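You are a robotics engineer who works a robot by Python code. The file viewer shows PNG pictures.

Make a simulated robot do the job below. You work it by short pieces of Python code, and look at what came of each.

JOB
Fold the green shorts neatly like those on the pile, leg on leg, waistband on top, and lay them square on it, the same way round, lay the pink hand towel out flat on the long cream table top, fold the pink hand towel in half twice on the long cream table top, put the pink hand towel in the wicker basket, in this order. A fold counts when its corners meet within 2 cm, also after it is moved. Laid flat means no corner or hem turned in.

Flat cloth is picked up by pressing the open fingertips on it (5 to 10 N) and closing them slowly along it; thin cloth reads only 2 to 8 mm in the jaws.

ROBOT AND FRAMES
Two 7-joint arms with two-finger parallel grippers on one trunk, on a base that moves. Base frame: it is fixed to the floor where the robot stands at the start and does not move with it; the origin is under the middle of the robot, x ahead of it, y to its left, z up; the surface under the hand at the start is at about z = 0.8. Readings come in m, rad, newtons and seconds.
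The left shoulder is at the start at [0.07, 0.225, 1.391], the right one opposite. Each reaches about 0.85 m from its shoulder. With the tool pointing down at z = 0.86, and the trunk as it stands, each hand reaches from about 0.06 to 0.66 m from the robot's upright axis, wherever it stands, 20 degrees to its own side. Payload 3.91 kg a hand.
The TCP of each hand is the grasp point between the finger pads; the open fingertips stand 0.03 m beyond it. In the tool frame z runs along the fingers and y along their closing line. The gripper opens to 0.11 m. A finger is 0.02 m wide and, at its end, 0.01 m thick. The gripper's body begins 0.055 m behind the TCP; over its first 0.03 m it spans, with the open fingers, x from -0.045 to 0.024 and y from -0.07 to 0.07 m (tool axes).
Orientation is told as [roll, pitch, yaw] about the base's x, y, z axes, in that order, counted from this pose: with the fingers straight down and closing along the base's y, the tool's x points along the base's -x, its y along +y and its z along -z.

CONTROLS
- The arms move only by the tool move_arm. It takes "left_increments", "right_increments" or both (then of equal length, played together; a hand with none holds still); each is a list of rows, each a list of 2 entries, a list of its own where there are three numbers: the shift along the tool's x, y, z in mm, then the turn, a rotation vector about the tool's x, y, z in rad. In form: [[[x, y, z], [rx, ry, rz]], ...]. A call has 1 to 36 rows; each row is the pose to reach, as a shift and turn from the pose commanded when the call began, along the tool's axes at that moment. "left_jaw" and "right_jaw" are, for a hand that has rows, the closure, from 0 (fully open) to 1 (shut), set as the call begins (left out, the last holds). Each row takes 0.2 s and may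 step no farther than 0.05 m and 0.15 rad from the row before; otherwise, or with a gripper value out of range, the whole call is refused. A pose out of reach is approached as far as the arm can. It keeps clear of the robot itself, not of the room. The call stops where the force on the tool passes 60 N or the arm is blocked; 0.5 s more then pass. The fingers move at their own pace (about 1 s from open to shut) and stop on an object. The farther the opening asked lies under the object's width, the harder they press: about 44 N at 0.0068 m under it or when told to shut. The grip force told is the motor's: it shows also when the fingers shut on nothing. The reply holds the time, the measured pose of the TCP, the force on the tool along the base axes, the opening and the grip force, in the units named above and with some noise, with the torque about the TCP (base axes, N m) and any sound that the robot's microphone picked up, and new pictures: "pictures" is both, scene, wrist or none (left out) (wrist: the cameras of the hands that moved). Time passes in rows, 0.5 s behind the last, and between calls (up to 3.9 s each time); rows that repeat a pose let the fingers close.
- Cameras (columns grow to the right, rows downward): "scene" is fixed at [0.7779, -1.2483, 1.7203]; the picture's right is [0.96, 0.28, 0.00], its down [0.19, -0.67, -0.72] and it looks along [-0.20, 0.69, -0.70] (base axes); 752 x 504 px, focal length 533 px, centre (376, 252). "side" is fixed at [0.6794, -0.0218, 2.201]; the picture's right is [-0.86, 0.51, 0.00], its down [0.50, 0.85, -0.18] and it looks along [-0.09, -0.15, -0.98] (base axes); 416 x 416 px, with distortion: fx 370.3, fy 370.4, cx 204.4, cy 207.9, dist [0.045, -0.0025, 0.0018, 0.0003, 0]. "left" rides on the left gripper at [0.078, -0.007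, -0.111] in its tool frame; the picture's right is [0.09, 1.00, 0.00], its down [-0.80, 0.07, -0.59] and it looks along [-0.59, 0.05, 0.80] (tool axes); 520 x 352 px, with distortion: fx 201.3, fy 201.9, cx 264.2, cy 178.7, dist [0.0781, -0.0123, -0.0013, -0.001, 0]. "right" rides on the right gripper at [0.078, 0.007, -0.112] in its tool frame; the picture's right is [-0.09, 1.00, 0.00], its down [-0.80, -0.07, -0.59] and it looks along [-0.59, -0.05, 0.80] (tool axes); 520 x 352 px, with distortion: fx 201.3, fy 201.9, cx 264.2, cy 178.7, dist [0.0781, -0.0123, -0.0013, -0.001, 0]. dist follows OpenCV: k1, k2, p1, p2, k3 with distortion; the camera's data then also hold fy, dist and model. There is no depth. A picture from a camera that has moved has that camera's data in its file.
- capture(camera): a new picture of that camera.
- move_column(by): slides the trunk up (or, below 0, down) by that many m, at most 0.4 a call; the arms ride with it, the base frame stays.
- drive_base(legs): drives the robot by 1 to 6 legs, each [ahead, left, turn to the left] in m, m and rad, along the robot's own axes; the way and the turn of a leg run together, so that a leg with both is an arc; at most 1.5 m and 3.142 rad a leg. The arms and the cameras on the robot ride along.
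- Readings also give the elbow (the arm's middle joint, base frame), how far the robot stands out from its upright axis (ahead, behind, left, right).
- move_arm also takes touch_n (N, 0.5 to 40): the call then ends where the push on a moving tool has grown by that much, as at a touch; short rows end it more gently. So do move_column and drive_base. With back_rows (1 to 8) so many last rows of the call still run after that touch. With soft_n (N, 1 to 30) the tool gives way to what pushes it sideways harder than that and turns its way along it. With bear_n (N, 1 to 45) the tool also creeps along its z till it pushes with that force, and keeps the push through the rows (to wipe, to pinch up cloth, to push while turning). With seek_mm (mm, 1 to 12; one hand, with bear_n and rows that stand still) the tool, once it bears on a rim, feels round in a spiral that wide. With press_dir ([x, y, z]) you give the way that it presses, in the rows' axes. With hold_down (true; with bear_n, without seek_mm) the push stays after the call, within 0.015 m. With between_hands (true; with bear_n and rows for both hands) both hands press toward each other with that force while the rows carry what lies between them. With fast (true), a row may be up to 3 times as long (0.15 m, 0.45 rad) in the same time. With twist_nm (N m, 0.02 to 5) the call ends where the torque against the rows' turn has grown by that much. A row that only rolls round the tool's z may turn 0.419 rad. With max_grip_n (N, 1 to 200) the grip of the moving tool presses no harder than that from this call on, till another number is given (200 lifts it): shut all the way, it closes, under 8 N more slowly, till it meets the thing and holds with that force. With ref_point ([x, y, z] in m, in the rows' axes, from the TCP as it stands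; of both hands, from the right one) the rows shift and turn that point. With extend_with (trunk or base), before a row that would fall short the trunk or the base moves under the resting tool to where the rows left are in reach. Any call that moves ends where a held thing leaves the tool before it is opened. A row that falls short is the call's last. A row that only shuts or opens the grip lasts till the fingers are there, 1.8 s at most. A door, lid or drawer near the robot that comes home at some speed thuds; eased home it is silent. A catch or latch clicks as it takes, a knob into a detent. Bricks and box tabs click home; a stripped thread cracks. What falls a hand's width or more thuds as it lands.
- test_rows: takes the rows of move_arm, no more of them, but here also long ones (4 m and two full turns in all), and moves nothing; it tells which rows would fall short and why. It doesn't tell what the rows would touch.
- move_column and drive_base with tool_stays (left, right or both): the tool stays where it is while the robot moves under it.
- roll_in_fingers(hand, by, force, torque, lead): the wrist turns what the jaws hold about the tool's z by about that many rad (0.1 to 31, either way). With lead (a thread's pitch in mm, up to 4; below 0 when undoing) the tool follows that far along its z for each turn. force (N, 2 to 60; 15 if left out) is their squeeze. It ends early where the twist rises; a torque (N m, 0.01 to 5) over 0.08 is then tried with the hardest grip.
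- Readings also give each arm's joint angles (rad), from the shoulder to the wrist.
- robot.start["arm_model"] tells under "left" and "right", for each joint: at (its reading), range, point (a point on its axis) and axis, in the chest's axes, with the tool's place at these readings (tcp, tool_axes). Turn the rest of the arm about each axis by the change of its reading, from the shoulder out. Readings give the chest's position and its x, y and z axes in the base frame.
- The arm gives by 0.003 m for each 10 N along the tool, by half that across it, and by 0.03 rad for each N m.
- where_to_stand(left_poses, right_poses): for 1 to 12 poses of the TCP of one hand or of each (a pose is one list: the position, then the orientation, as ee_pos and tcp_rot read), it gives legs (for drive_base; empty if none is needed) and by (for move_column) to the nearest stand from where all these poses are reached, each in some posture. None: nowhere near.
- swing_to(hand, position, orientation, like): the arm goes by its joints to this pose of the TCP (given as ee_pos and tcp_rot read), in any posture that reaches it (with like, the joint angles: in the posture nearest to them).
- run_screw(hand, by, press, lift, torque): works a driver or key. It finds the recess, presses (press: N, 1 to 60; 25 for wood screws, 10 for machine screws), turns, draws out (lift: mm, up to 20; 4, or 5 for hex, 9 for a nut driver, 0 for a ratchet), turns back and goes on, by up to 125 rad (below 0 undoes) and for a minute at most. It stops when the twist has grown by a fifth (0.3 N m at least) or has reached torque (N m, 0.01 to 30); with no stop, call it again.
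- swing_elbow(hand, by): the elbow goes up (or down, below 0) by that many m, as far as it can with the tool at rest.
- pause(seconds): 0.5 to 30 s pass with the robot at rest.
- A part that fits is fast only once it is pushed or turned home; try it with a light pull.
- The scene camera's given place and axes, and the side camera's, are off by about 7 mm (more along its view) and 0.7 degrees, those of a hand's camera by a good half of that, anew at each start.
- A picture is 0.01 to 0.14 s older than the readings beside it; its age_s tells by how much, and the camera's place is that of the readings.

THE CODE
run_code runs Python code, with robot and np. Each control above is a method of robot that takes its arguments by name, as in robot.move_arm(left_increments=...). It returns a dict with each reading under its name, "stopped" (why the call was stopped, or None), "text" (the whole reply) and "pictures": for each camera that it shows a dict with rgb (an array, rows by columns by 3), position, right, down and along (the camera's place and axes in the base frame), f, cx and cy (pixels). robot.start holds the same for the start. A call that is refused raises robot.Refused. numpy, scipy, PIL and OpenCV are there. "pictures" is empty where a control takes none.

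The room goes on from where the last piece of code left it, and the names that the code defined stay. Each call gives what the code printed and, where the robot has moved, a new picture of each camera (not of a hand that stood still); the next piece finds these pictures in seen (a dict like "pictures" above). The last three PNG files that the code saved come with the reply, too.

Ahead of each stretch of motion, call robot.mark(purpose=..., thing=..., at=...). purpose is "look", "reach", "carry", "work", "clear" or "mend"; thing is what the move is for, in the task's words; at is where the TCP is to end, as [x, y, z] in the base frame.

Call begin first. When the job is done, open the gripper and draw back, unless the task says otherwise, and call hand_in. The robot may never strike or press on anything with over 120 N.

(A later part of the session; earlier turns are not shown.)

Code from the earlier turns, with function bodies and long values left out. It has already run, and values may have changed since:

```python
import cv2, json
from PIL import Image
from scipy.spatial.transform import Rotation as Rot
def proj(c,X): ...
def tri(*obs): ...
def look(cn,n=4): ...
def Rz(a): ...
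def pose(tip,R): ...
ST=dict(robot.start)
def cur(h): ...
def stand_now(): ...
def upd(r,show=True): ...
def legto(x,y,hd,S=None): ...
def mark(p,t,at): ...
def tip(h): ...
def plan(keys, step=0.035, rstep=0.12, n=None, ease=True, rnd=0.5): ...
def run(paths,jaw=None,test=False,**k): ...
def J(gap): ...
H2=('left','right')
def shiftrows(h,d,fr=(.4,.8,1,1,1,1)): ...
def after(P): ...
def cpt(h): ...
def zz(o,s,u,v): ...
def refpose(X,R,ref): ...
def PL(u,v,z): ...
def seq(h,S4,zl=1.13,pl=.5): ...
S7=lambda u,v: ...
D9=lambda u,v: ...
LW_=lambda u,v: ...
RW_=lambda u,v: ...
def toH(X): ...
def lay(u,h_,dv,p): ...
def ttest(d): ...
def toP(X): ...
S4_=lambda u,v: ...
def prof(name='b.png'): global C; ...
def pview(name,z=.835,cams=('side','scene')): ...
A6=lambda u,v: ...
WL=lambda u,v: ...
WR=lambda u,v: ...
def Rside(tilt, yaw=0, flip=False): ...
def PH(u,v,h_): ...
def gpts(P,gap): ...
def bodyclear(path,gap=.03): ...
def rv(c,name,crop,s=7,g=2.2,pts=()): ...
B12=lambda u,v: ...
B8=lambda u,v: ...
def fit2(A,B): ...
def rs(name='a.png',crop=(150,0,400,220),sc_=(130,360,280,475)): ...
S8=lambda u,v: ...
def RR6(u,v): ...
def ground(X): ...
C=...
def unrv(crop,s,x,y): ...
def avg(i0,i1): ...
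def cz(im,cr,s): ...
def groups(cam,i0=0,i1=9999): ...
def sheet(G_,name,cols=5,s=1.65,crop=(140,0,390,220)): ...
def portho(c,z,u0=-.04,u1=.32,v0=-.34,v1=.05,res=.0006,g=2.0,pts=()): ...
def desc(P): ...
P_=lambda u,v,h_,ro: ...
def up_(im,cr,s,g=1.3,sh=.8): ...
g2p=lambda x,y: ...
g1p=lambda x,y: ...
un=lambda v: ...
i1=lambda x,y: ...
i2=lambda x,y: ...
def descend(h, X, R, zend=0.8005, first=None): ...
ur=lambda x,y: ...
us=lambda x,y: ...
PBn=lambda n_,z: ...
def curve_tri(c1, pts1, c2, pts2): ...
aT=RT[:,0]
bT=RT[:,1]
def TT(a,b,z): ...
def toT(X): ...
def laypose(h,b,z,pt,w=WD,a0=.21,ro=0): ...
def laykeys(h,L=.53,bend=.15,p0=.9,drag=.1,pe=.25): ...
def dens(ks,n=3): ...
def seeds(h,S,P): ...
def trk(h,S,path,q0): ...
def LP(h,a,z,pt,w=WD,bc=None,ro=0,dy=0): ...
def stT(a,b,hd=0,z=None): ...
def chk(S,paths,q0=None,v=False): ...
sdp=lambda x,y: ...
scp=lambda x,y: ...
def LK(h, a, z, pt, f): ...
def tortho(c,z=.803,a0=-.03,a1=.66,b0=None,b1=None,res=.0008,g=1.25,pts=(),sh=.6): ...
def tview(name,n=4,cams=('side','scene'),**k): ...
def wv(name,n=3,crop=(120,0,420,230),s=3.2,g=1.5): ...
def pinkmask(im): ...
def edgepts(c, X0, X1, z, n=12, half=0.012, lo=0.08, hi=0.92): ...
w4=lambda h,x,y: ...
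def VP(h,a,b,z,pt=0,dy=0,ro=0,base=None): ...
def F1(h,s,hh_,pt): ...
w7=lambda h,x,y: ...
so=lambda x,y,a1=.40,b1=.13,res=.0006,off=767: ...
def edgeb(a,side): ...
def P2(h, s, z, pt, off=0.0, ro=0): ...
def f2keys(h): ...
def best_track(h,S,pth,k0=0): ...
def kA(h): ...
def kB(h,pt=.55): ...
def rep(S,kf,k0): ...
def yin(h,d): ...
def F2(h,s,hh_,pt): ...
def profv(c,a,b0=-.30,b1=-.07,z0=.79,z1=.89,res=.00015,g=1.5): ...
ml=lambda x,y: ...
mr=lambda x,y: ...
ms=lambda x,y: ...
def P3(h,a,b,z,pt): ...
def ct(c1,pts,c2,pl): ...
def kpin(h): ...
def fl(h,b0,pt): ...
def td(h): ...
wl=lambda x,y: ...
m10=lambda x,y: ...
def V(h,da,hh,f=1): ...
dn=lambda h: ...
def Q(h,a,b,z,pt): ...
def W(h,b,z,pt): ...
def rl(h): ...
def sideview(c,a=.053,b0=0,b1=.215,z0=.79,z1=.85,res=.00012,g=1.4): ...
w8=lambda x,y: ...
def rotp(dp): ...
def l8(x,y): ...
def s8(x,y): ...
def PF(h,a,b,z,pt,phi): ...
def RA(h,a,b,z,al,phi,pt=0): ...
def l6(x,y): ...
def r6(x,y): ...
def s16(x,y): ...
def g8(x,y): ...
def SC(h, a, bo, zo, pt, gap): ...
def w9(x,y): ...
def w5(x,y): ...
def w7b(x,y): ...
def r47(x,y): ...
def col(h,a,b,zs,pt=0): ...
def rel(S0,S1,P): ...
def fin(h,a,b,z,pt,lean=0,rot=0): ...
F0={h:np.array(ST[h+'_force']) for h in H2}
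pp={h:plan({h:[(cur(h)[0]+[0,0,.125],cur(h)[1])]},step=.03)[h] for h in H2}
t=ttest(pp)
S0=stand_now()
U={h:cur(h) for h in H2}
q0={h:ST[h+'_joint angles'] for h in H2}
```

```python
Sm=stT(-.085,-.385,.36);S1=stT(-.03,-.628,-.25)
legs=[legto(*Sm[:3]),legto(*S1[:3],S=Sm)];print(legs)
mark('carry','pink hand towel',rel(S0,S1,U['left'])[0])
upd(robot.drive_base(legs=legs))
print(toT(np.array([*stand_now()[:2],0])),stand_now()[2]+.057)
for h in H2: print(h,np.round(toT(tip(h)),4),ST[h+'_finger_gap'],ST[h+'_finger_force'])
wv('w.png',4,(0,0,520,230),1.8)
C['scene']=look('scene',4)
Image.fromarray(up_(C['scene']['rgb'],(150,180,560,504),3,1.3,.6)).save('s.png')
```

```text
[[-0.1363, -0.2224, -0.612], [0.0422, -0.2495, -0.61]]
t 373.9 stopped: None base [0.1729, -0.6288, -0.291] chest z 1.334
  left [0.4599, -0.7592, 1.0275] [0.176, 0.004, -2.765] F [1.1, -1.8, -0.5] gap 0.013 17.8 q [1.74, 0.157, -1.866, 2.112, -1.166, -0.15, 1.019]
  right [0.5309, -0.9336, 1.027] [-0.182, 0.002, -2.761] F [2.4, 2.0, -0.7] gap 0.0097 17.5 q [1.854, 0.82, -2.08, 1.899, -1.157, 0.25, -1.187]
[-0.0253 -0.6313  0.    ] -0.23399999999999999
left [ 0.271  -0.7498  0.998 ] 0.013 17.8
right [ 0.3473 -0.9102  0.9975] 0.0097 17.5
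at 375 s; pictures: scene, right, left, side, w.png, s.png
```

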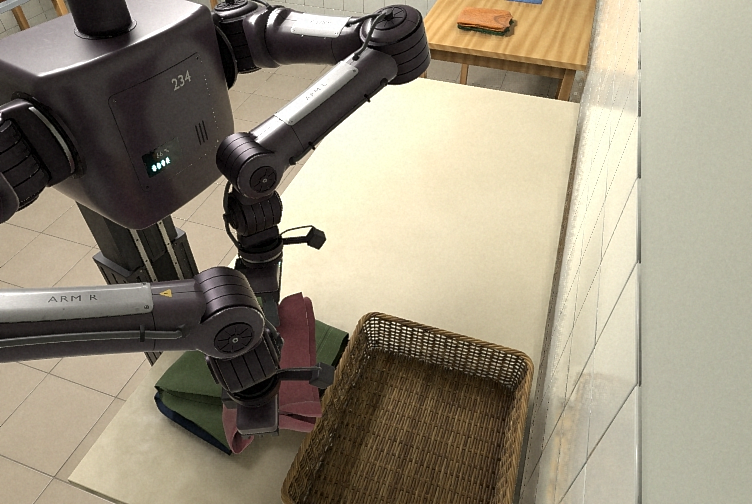

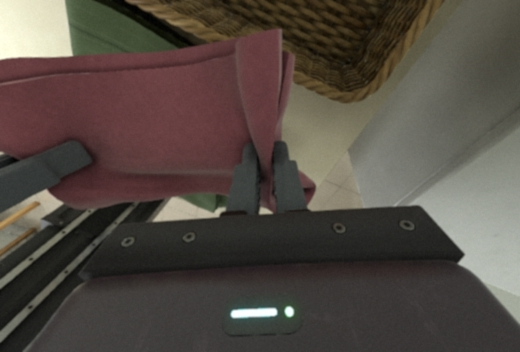

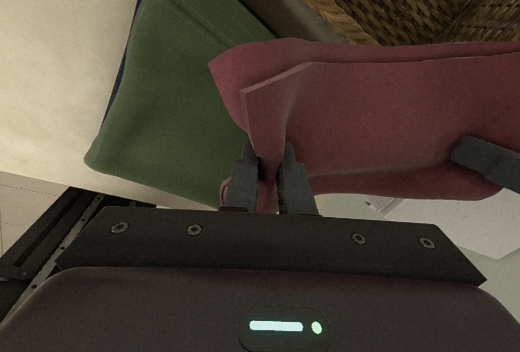

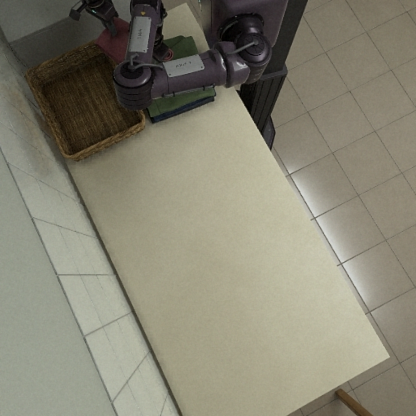

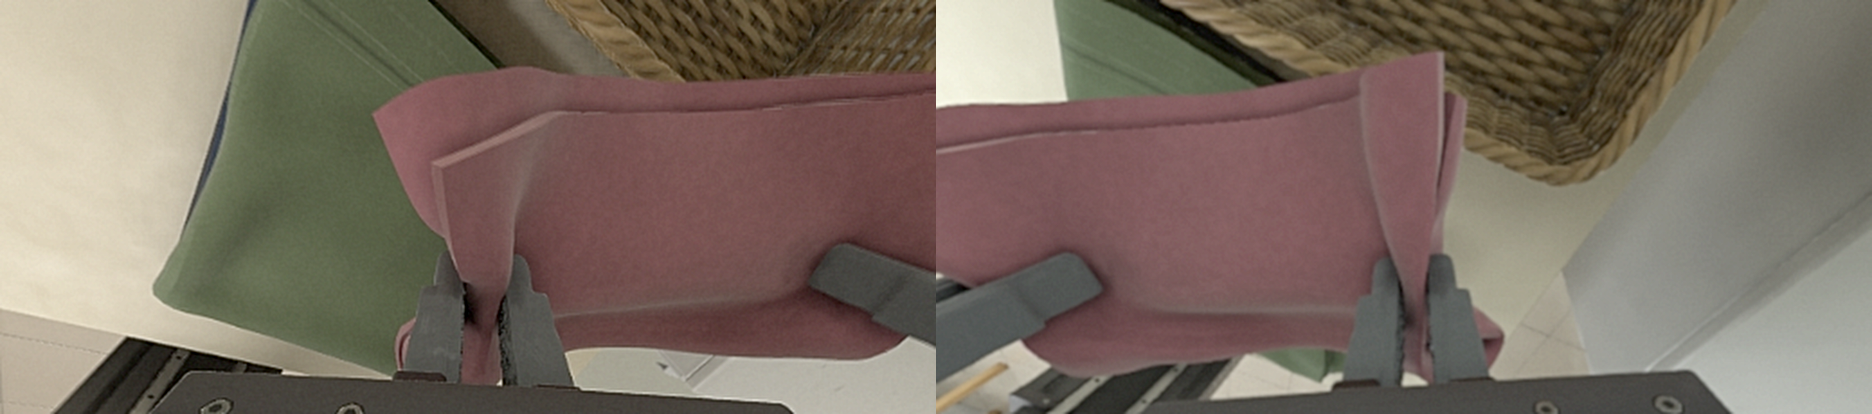

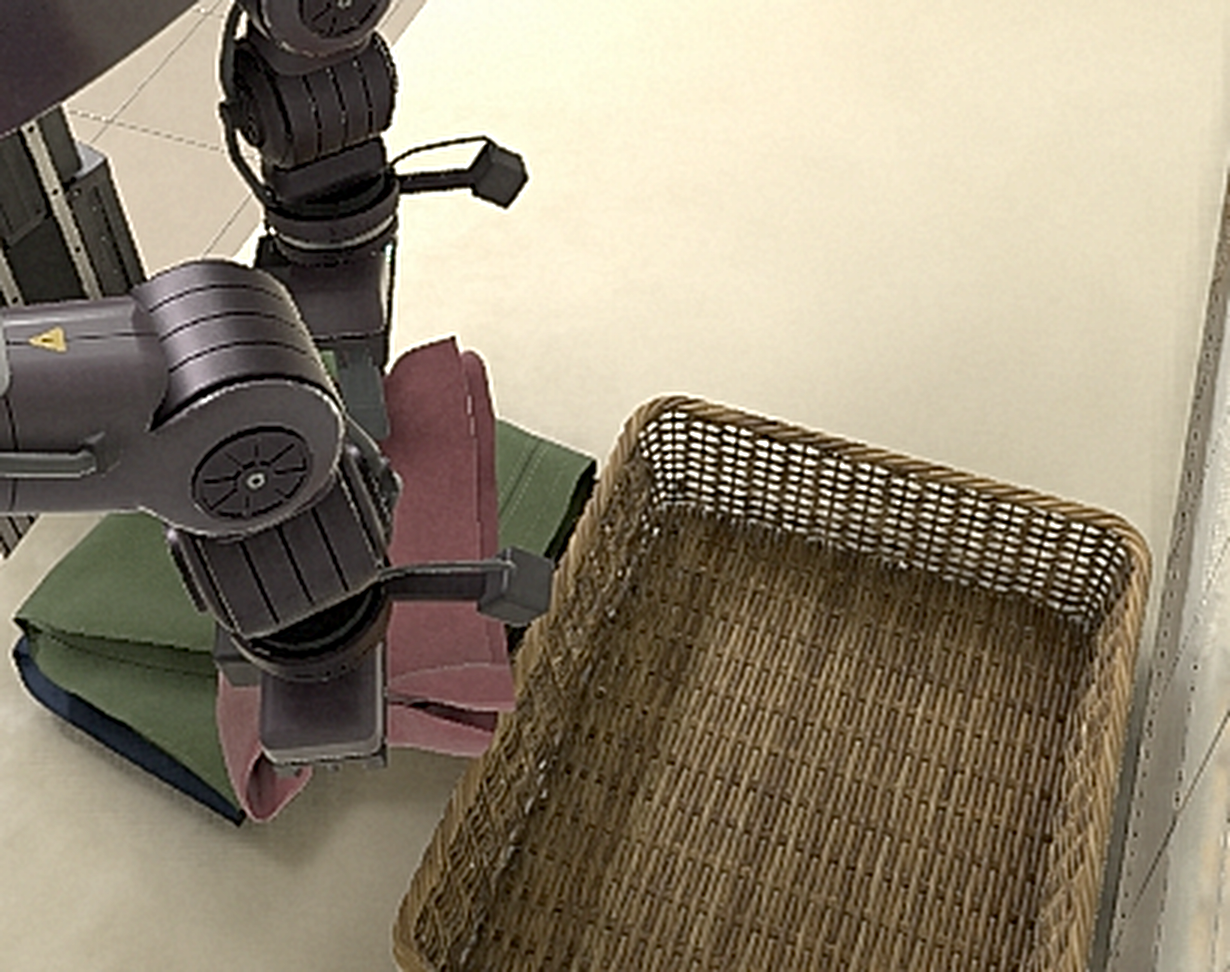

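```python
for cn in ['left','right','scene','side']: C[cn]=look(cn,8)
X,e=tri((C['right'],np.array([315,188.])),(C['scene'],np.array([237,453.])));print('crease R',np.round(toT(X),4),e)
X,e=tri((C['right'],np.array([282,29.])),(C['scene'],np.array([321,415.])));print('top tube',np.round(toT(X),4),e)
X,e=tri((C['right'],np.array([294,54.])),(C['scene'],np.array([314,431.])));print('bot tube',np.round(toT(X),4),e)
X,e=tri((C['left'],np.array([241,90.])),(C['scene'],np.array([302,292.])));print('D',np.round(toT(X),4),e)
X,e=tri((C['left'],np.array([207,63.])),(C['scene'],np.array([306,297.])));print('A',np.round(toT(X),4),e)
im=up_(C['scene']['rgb'],(200,270,350,470),5,1.3,.6)
for h in H2:
    u=np.array(proj(C['scene'],tip(h)));cv2.circle(im,(int((u[0]-200+.5)*5),int((u[1]-270+.5)*5)),6,(0,255,255),2)
Image.fromarray(np.hstack([im,up_(C['side']['rgb'],(60,0,160,100),10,1.3,.6)])).save('s.png')
wv('w.png',4,(150,0,400,230),3.6,g=1.8)
```

```text
crease R [ 0.3223 -0.9656  0.9796] [array([-0.7,  0.8]), array([0.4, 0.5])]
top tube [ 0.4238 -0.8941  1.0269] [array([-0. , -0.5]), array([-0.1,  0. ])]
bot tube [ 0.413  -0.9017  0.9865] [array([ 0.1, -0.4]), array([-0.1, -0. ])]
D [ 0.3092 -0.7067  1.0419] [array([ 0.3, -2.2]), array([-0.5, -0.1])]
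A [ 0.3072 -0.6926  1.0123] [array([-0.1, -2.1]), array([-0.5, -0.1])]
at 375 s; pictures: s.png, w.png
```

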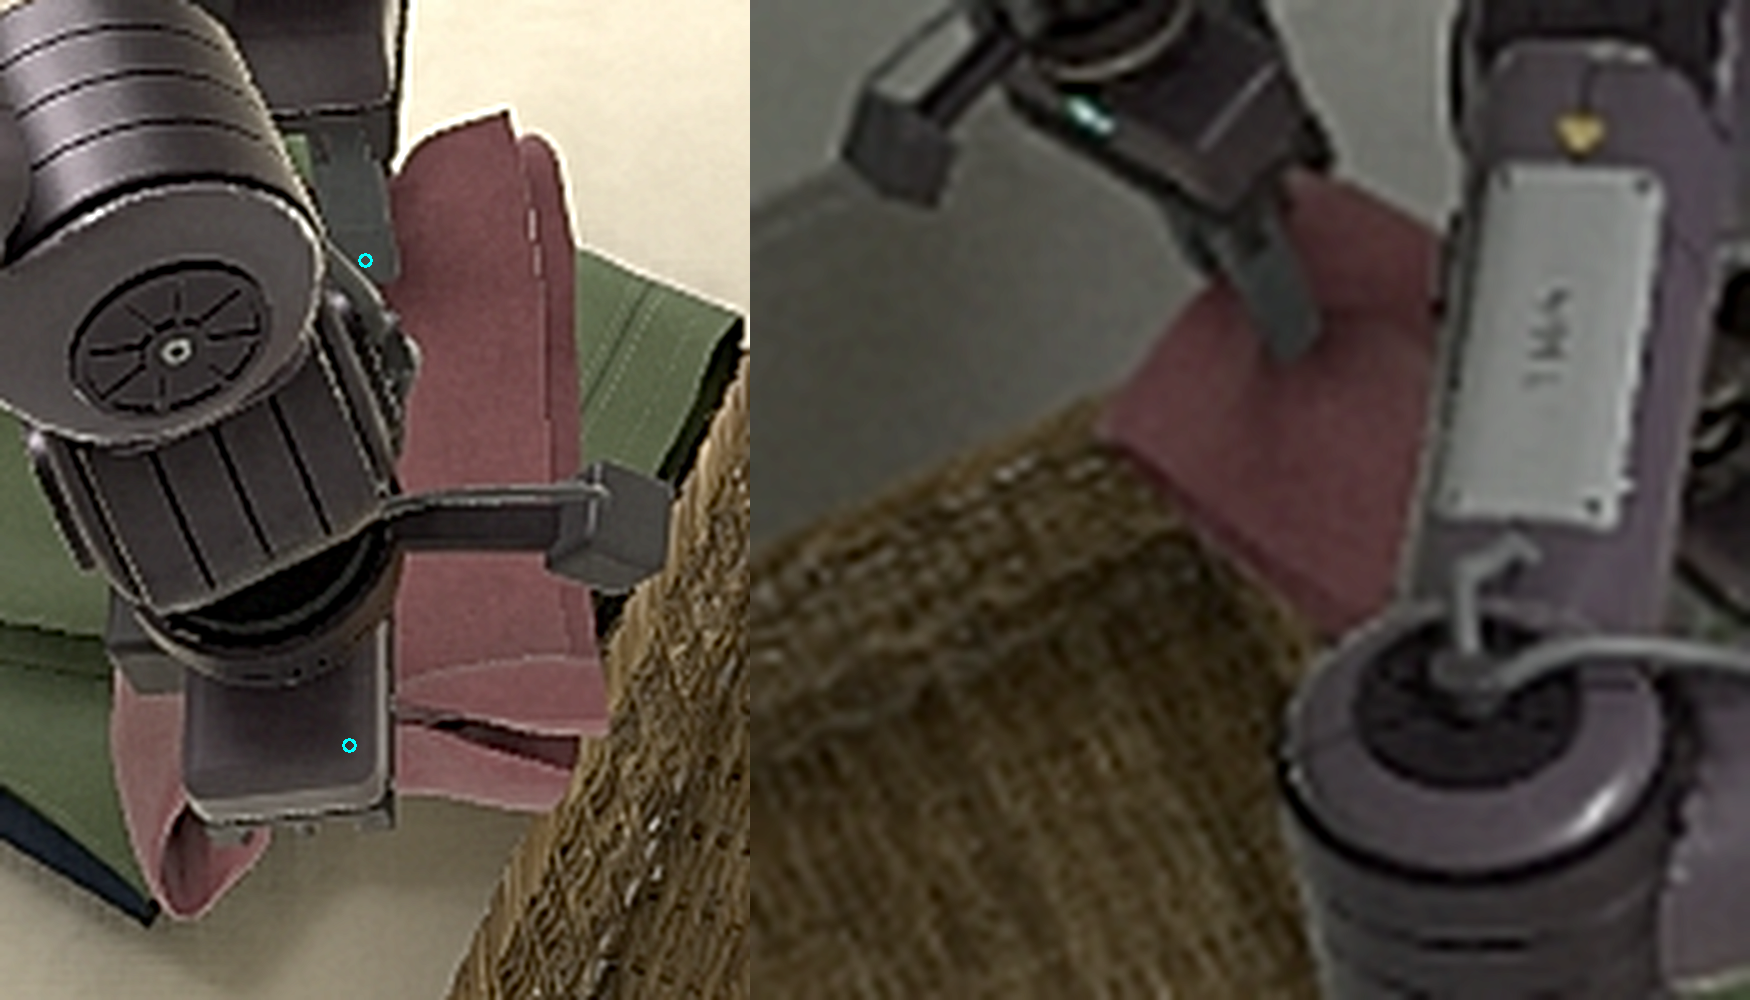

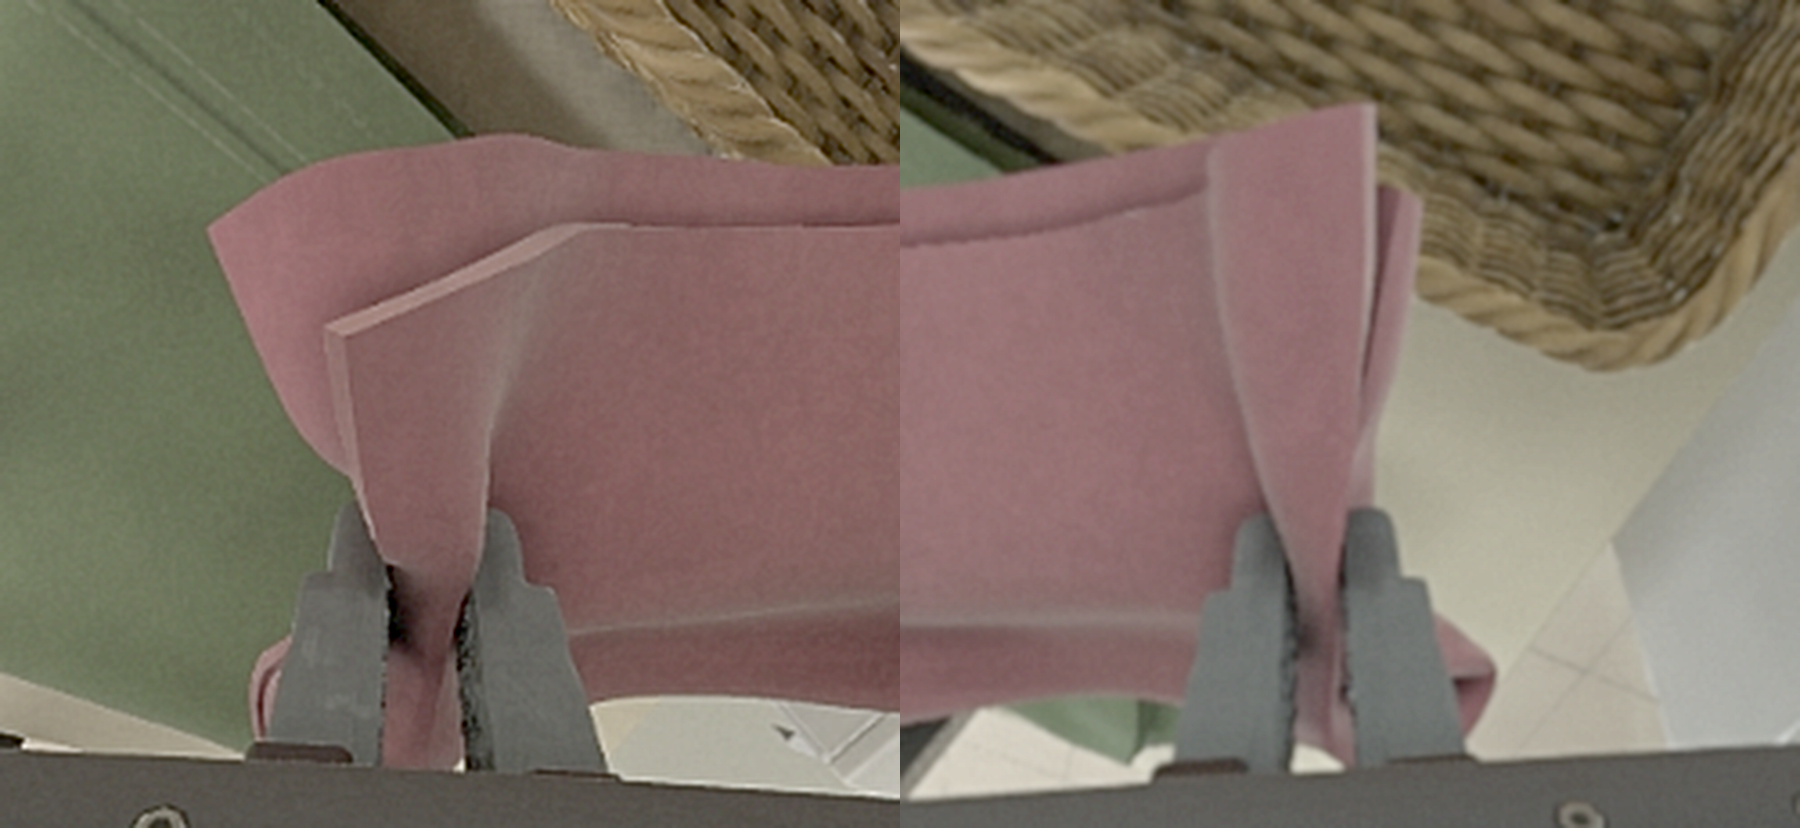

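```python
tl,tr=toT(tip('left')),toT(tip('right'));m0=(tl+tr)/2;d0=tr-tl;ang0=np.arctan2(d0[1],d0[0]);sp0=np.hypot(*d0[:2]);print(m0,ang0,sp0)
R_0={h:cur(h)[1] for h in H2}
def pair(a,b,z,ang,sp,dt=0,lean=0):
    out={};u=np.cos(ang)*aT+np.sin(ang)*bT;n=np.cross([0,0,1.],u)
    for h,s in(('left',-1),('right',1)):
        R=Rot.from_rotvec(u*lean).as_matrix()@Rot.from_rotvec(n*s*-dt).as_matrix()@Rz(ang-ang0)@R_0[h]
        out[h]=pose(TT(a,b,z)+u*s*sp/2,R)
    return out
def pseq(K,n):
    K=np.array(K,float);w=np.linalg.norm(np.diff(K[:,:3],axis=0),axis=1)+1e-4;T=np.r_[0,np.cumsum(w)]
    v=np.minimum(1,np.minimum(np.arange(n)+.5,n-np.arange(n)-.5)/3.);s=np.cumsum(v)/v.sum()*T[-1];out={h:[] for h in H2}
    for x in s:
        hw=min(.025,x,T[-1]-x);xs=x+np.linspace(-hw,hw,7);k=[np.interp(xs,T,K[:,j]).mean() for j in range(K.shape[1])]
        P=pair(*k)
        for h in H2: out[h].append(P[h])
    return out
A9=-np.pi/2
P=pair(.54,-.79,.89,A9,sp0,.1)
for h in H2: print(h,toT(P[h][0]).round(3),(P[h][1][:,2]@aT).round(3),(P[h][1][:,2]@bT).round(3),(P[h][1][:,1]@aT).round(3))
K=[[*m0,ang0,sp0,0,0],[.45,-.80,.998,-1.45,sp0,0,0],[.525,-.79,.985,A9,sp0,.02,0],[.543,-.79,.95,A9,sp0,.05,0],[.543,-.79,.895,A9,sp0,.08,0]]
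pp=pseq(K,16);print(ttest(pp));print(chk(stand_now(),pp))
for h in H2: print([np.round(toT(p+.03*R[:,2]),3).tolist() for p,R in pp[h]][::2])
fin_={h:pp[h]+[pair(.54,-.79,.86,A9,sp0,.1)[h],pair(.533,-.79,.83,A9,sp0+.002,.1)[h],pair(.533,-.79,.84,A9,sp0+.05,.1)[h]] for h in H2};print(ttest(fin_));print(chk(stand_now(),fin_))
```

```text
[ 0.3091 -0.83    0.9977] -1.1270277026467586 0.1776154379785814
left [ 0.54  -0.699  0.92 ] 0.002 -0.076 -0.011
right [ 0.54  -0.881  0.92 ] 0.003 0.082 -0.006
every row is in reach
({'left': 0.0, 'right': 0.0}, array([0.087, 0.061]), {'left': 0.32, 'right': 0.25})
[[0.276, -0.749, 0.998], [0.313, -0.739, 0.998], [0.37, -0.726, 0.998], [0.427, -0.715, 0.997], [0.482, -0.706, 0.992], [0.527, -0.702, 0.974], [0.543, -0.701, 0.931], [0.543, -0.701, 0.899]]
[[0.35, -0.91, 0.998], [0.376, -0.905, 0.998], [0.414, -0.898, 0.998], [0.453, -0.89, 0.997], [0.492, -0.884, 0.992], [0.528, -0.879, 0.974], [0.543, -0.879, 0.931], [0.543, -0.879, 0.899]]
every row is in reach
({'left': 0.0, 'right': 0.0}, array([0.083, 0.061]), {'left': 0.32, 'right': 0.25})
at 375 s; pictures: scene, side
```

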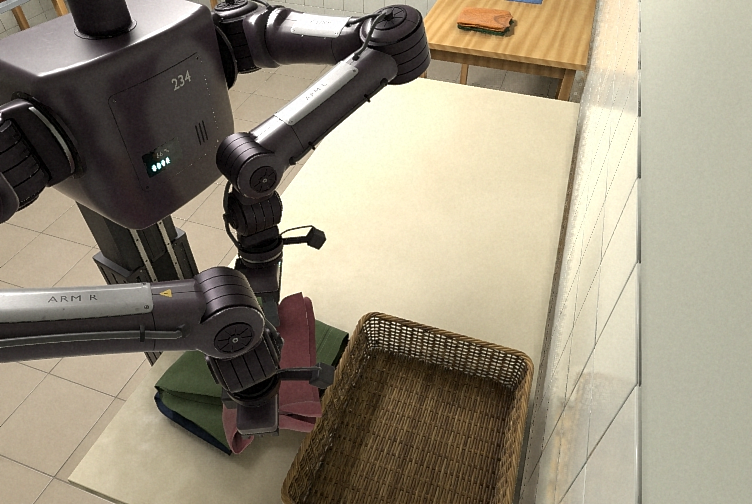

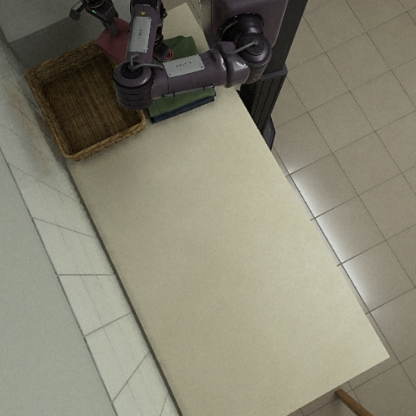

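```python
mark('carry','pink hand towel',pp['left'][-1][0])
run(pp)
for h in H2: print(h,np.round(toT(tip(h)),4),ST[h+'_finger_gap'],ST[h+'_finger_force'],ST[h+'_force'])
wv('w.png',4,(100,0,420,230),2.85,g=1.8)
C['scene']=look('scene',6)
Image.fromarray(up_(C['scene']['rgb'],(280,290,560,504),4.5,1.4,.6)).save('s.png')
```

```text
t 378.2 stopped: None base [0.173, -0.6288, -0.291] chest z 1.333
  left [0.7377, -0.7263, 0.9242] [0.105, 0.002, 3.079] F [0.9, -2.1, 0.4] gap 0.0127 17.0 q [1.602, 0.182, -2.192, 1.161, -0.899, 0.284, -0.269]
  right [0.728, -0.9084, 0.9241] [-0.103, -0.002, 3.086] F [1.4, 0.0, -1.3] gap 0.0097 18.0 q [1.503, 0.136, -2.114, 0.806, -1.047, 0.403, -1.019]
  >> ["left joints allow a turn about the tool's z of: [2.967, -3.84]", "right joints allow a turn about the tool's z of: [4.712, -2.269]"]
left [ 0.5442 -0.6996  0.8944] 0.0127 17.0 [0.9, -2.1, 0.4]
right [ 0.5448 -0.8757  0.8943] 0.0097 18.0 [1.4, 0.0, -1.3]
at 379 s; pictures: scene, right, left, side, w.png, s.png
```

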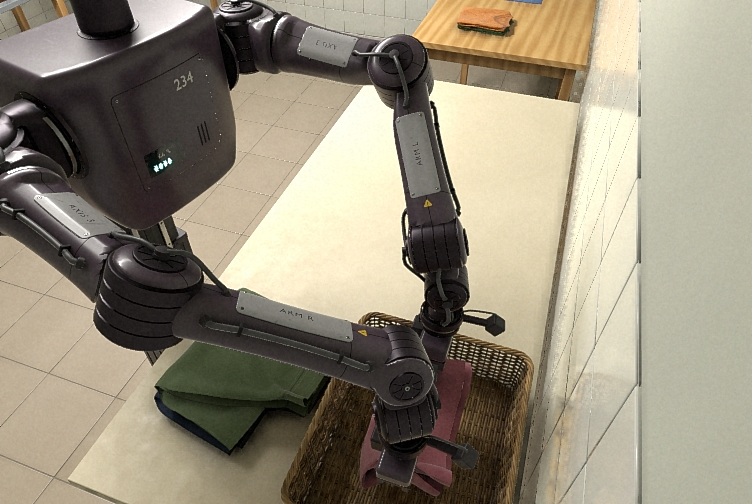

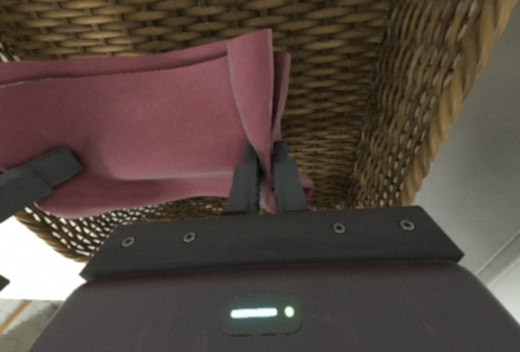

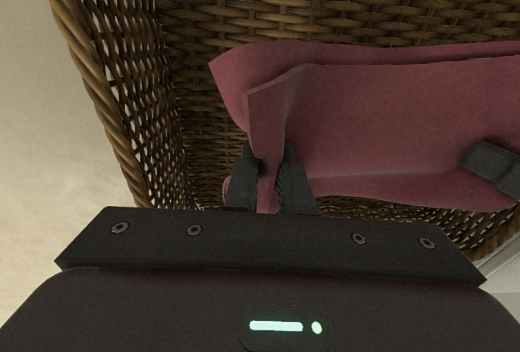

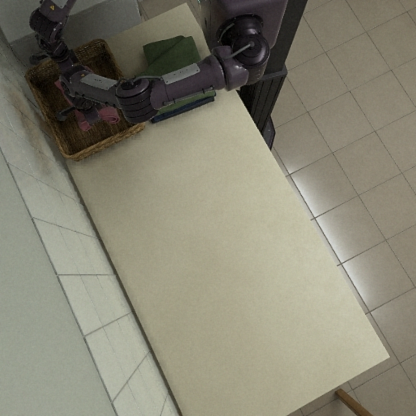

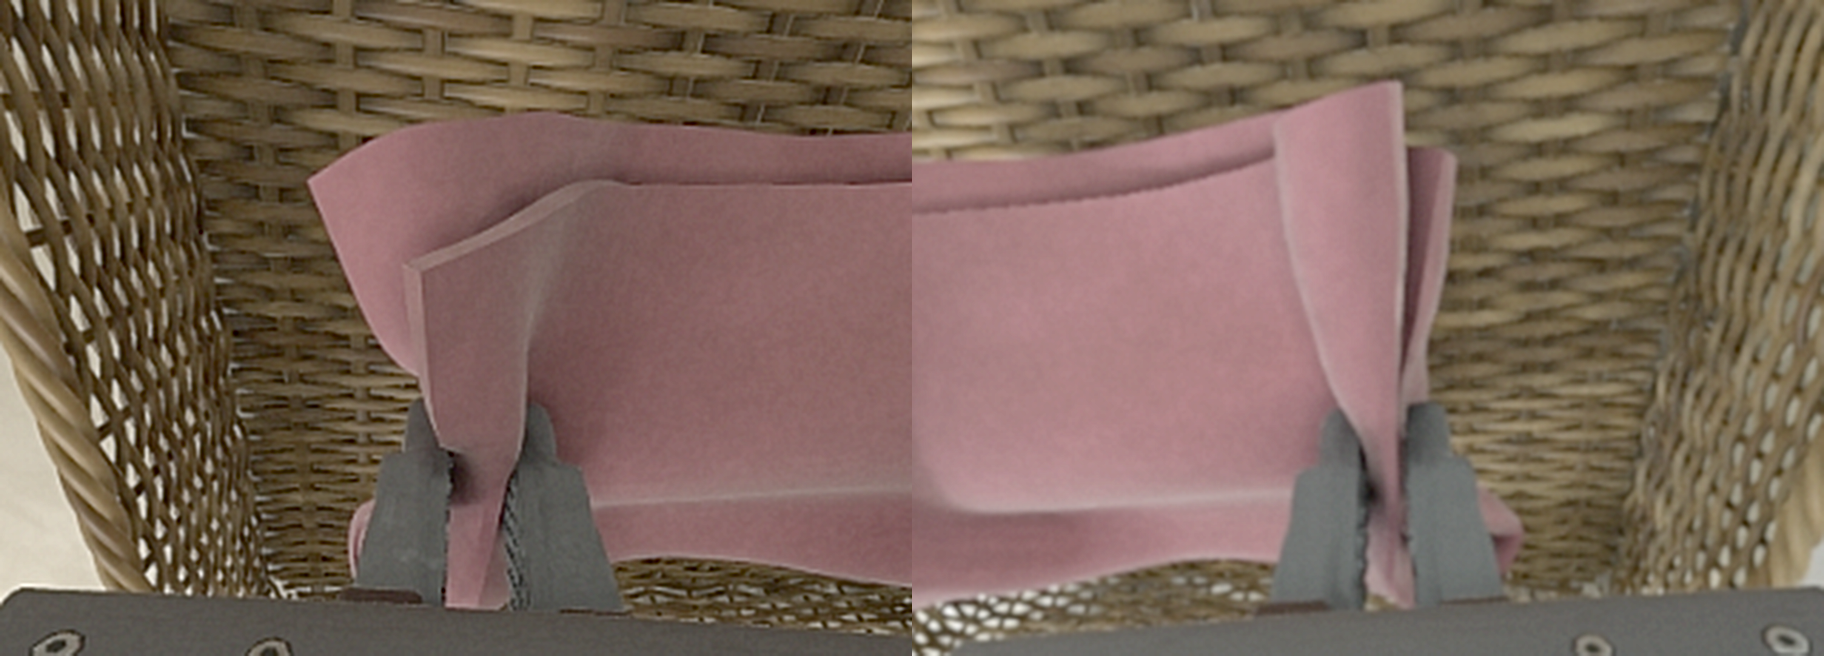

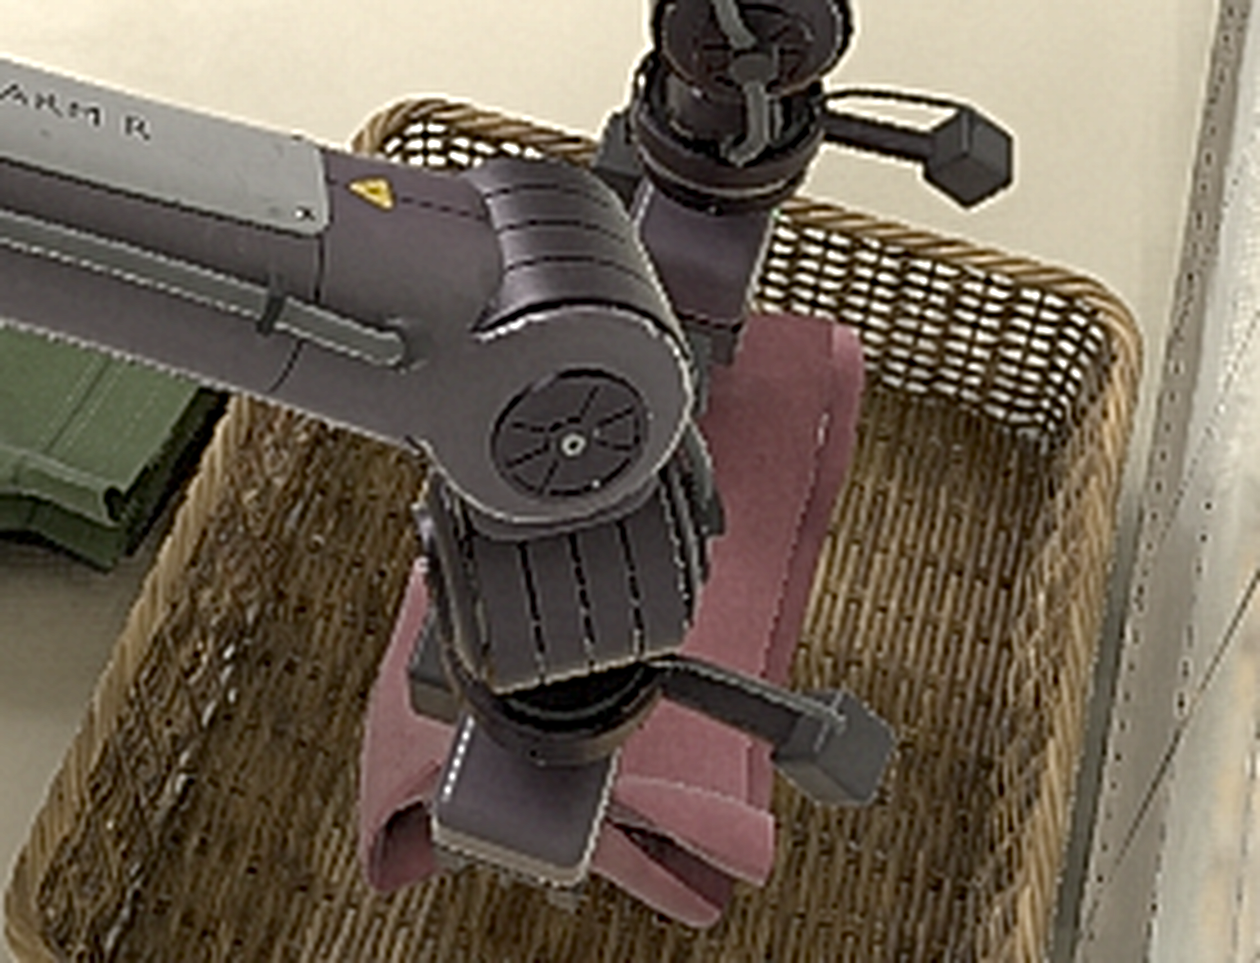

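```python
def patch(c,z,a0,a1,b0,b1,res=.001):
    Uu,Vv=np.meshgrid(np.arange(a0,a1,res),np.arange(b0,b1,res),indexing='ij');X=TT(0,0,z)+Uu[...,None]*aT+Vv[...,None]*bT
    uv=np.array(proj(c,X.reshape(-1,3))).reshape(*Uu.shape,2).astype(np.float32)
    g=cv2.remap(c['rgb'].astype(np.float32).mean(2),uv[...,0],uv[...,1],cv2.INTER_LINEAR);g=cv2.GaussianBlur(g,(0,0),1)-cv2.GaussianBlur(g,(0,0),6);return g/g.std()
for z in np.arange(.796,.825,.003):
    p1=patch(C['left'],z,.635,.665,-.83,-.75);p2=patch(C['right'],z,.63,.67,-.83,-.75)
    r=cv2.matchTemplate(p2,p1,cv2.TM_CCOEFF_NORMED);print(round(z,3),round(float(r.max()),2),r.argmax())
Image.fromarray(np.hstack([tortho(C['left'],z=.808,a0=.38,a1=.7,b0=-.8,b1=-.56,res=.0005,g=1.8),tortho(C['left'],z=.895,a0=.38,a1=.7,b0=-.8,b1=-.56,res=.0005,g=1.8),tortho(C['right'],z=.895,a0=.38,a1=.7,b0=-1.02,b1=-.78,res=.0005,g=1.5)])).save('t.png')
```

```text
0.796 0.51 9
0.799 0.54 9
0.802 0.57 9
0.805 0.6 9
0.808 0.62 9
0.811 0.6 9
0.814 0.56 9
0.817 0.52 9
0.82 0.48 9
0.823 0.43 8
at 379 s; pictures: t.png
```

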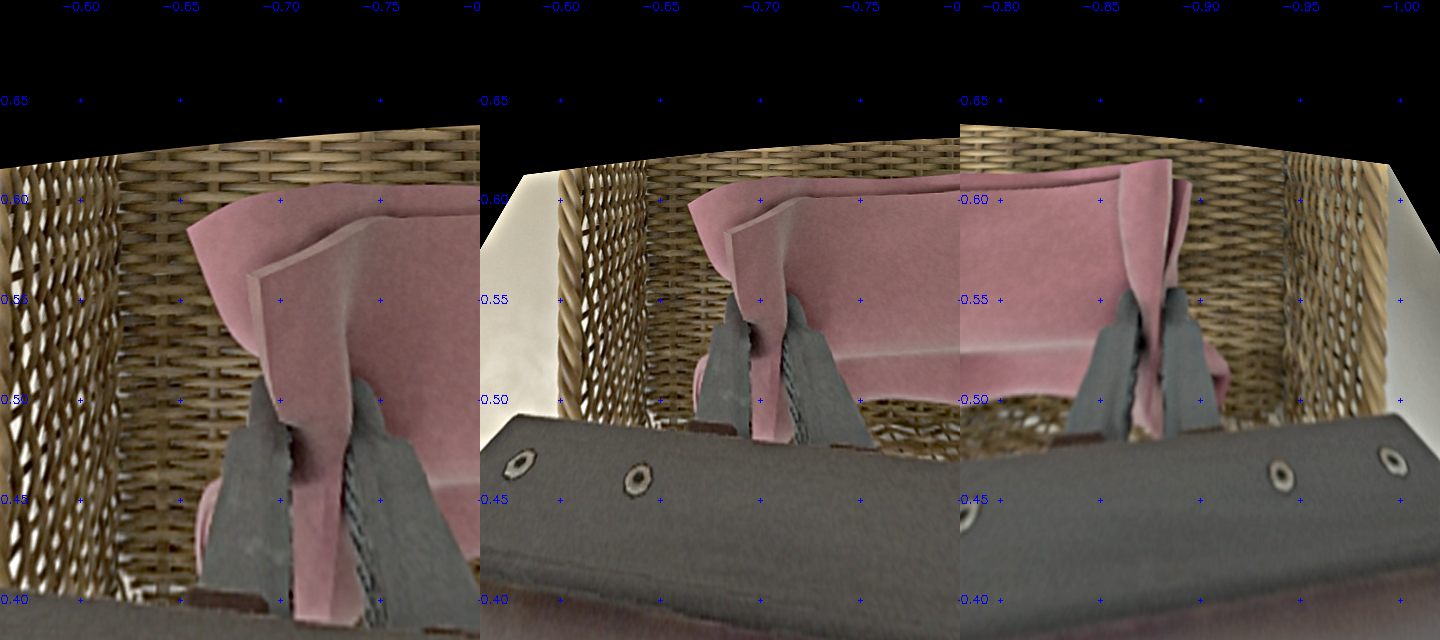

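```python
K=[[.544,-.789,.8944,A9,sp0,.08,0],[.542,-.79,.865,A9,sp0+.001,.095,0],[.534,-.79,.828,A9,sp0+.003,.1,0]]
pp=pseq(K,7);print(ttest(pp))
mark('carry','pink hand towel',pp['left'][-1][0])
run(pp)
for h in H2: print(h,np.round(toT(tip(h)),4),ST[h+'_finger_gap'],ST[h+'_finger_force'],ST[h+'_force'])
wv('w.png',4,(100,0,420,230),2.85,g=1.8)
C['scene']=look('scene',6)
Image.fromarray(up_(C['scene']['rgb'],(280,290,560,504),4.5,1.4,.6)).save('s.png')
```

```text
every row is in reach
t 380.6 stopped: None base [0.173, -0.6288, -0.291] chest z 1.3342
  left [0.7275, -0.7282, 0.8589] [0.077, 0.005, 3.07] F [1.6, -5.5, 2.5] gap 0.013 18.1 q [1.431, 0.106, -2.189, 0.993, -0.876, 0.223, -0.339]
  right [0.7179, -0.912, 0.8595] [-0.091, 0.011, 3.077] F [2.1, 3.8, 3.9] gap 0.0098 18.7 q [1.365, 0.087, -2.159, 0.677, -0.946, 0.382, -1.031]
  >> ["left joints allow a turn about the tool's z of: [2.967, -5.585]", "right joints allow a turn about the tool's z of: [6.283, -2.269]"]
left [ 0.5342 -0.7012  0.829 ] 0.013 18.1 [1.6, -5.5, 2.5]
right [ 0.5353 -0.8802  0.8296] 0.0098 18.7 [2.1, 3.8, 3.9]
at 381 s; pictures: scene, right, left, side, w.png, s.png
```

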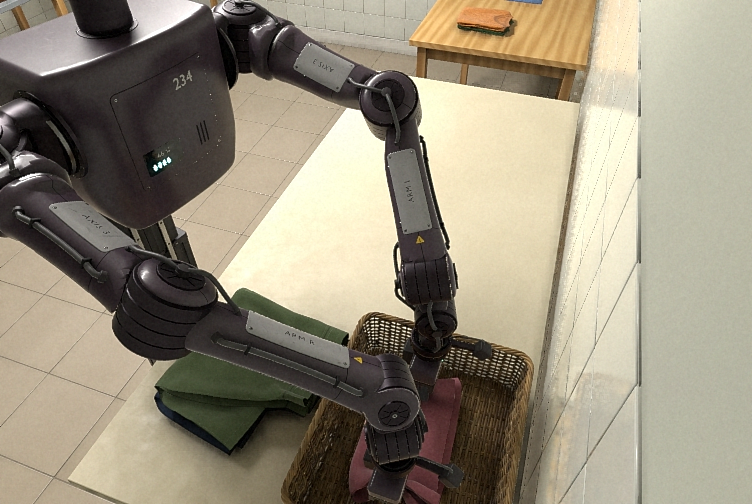

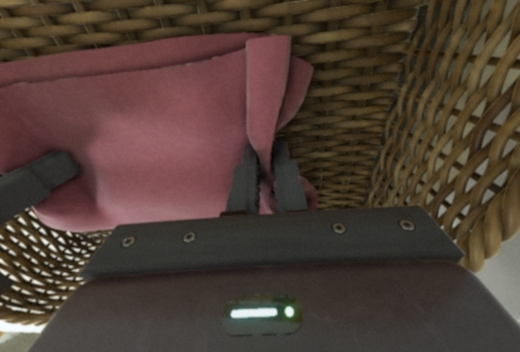

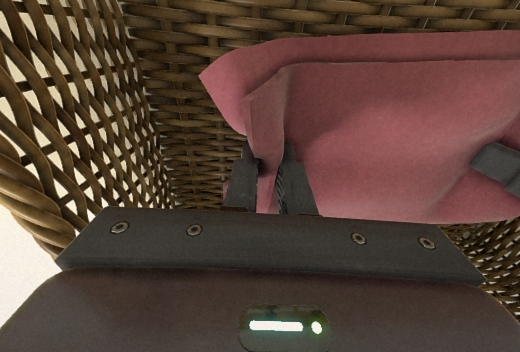

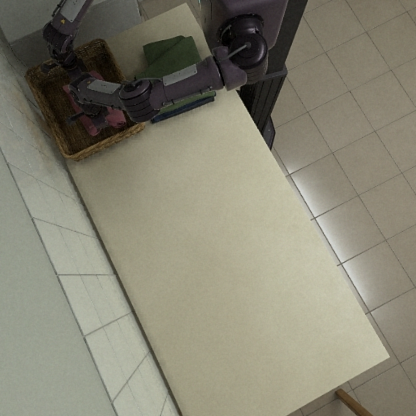

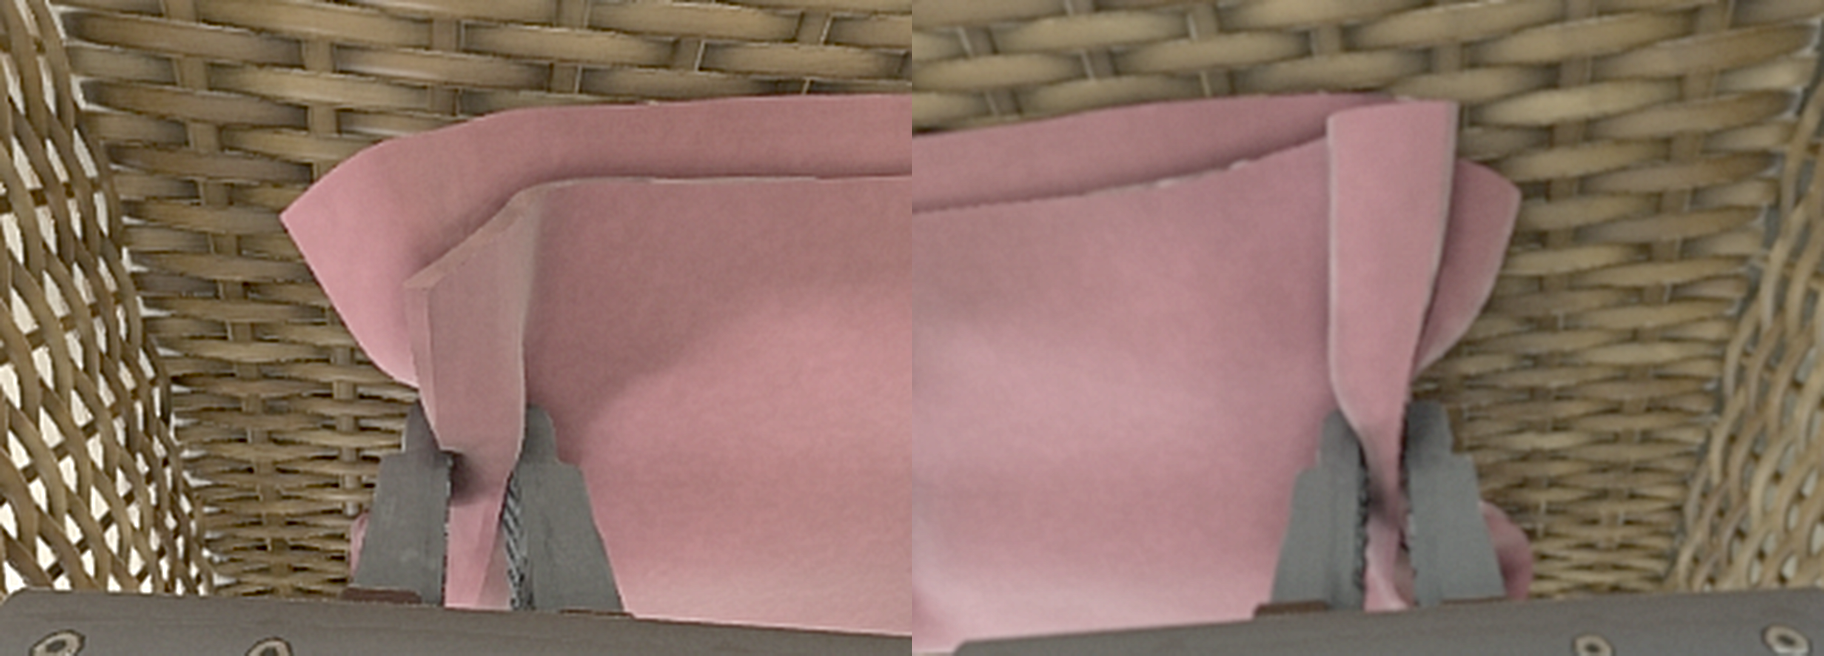

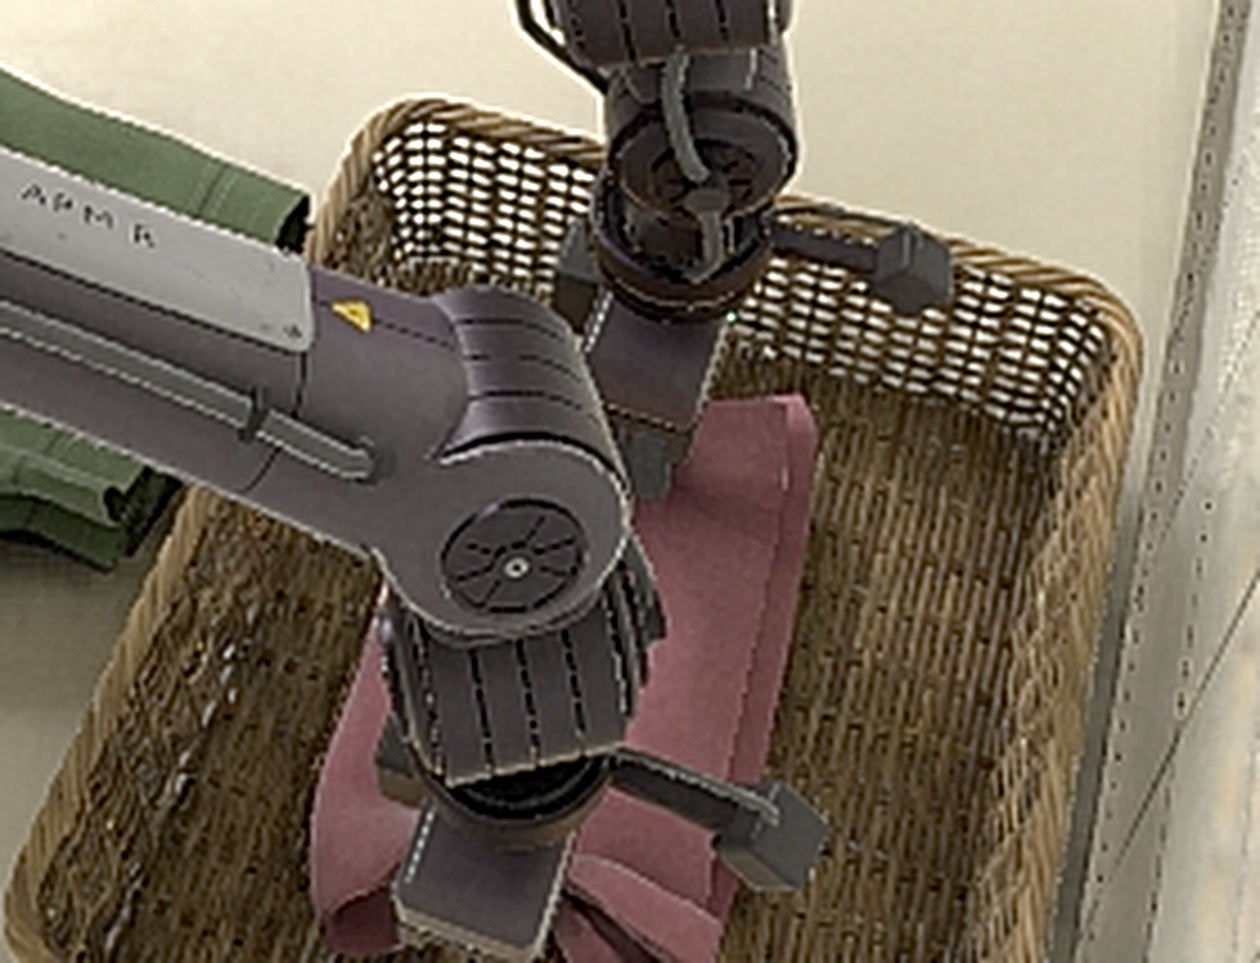

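```python
pp={'left':shiftrows('left',bT*.020+np.array([0,0,.004]),fr=(.45,.9,1,1)),'right':shiftrows('right',-bT*.020+np.array([0,0,.004]),fr=(.45,.9,1,1))}
print(ttest(pp))
mark('clear','pink hand towel',pp['left'][-1][0])
run(pp,jaw={'left':J(.056),'right':J(.053)},max_grip_n=200)
for h in H2: print(h,np.round(toT(tip(h)),4),ST[h+'_finger_gap'],ST[h+'_finger_force'],ST[h+'_force'])
wv('w.png',4,(100,0,420,230),2.85,g=1.8)
C['scene']=look('scene',6)
Image.fromarray(up_(C['scene']['rgb'],(280,290,560,504),4.5,1.4,.6)).save('s.png')
```

```text
every row is in reach
t 382.7 stopped: None base [0.173, -0.6288, -0.291] chest z 1.3341
  left [0.7278, -0.7075, 0.8624] [0.068, 0.0, 3.07] F [-0.1, -1.9, -0.5] gap 0.0556 0.1 q [1.454, 0.169, -2.187, 1.066, -0.881, 0.206, -0.346]
  right [0.7142, -0.9336, 0.8632] [-0.077, 0.011, 3.075] F [3.0, 0.3, -2.1] gap 0.0533 0.1 q [1.382, 0.134, -2.161, 0.714, -0.949, 0.37, -1.049]
  >> ["left joints allow a turn about the tool's z of: [2.967, -5.76]", "right joints allow a turn about the tool's z of: [6.283, -2.269]"]
left [ 0.5332 -0.6803  0.8325] 0.0556 0.1 [-0.1, -1.9, -0.5]
right [ 0.5329 -0.9024  0.8333] 0.0533 0.1 [3.0, 0.3, -2.1]
at 383 s; pictures: scene, right, left, side, w.png, s.png
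```

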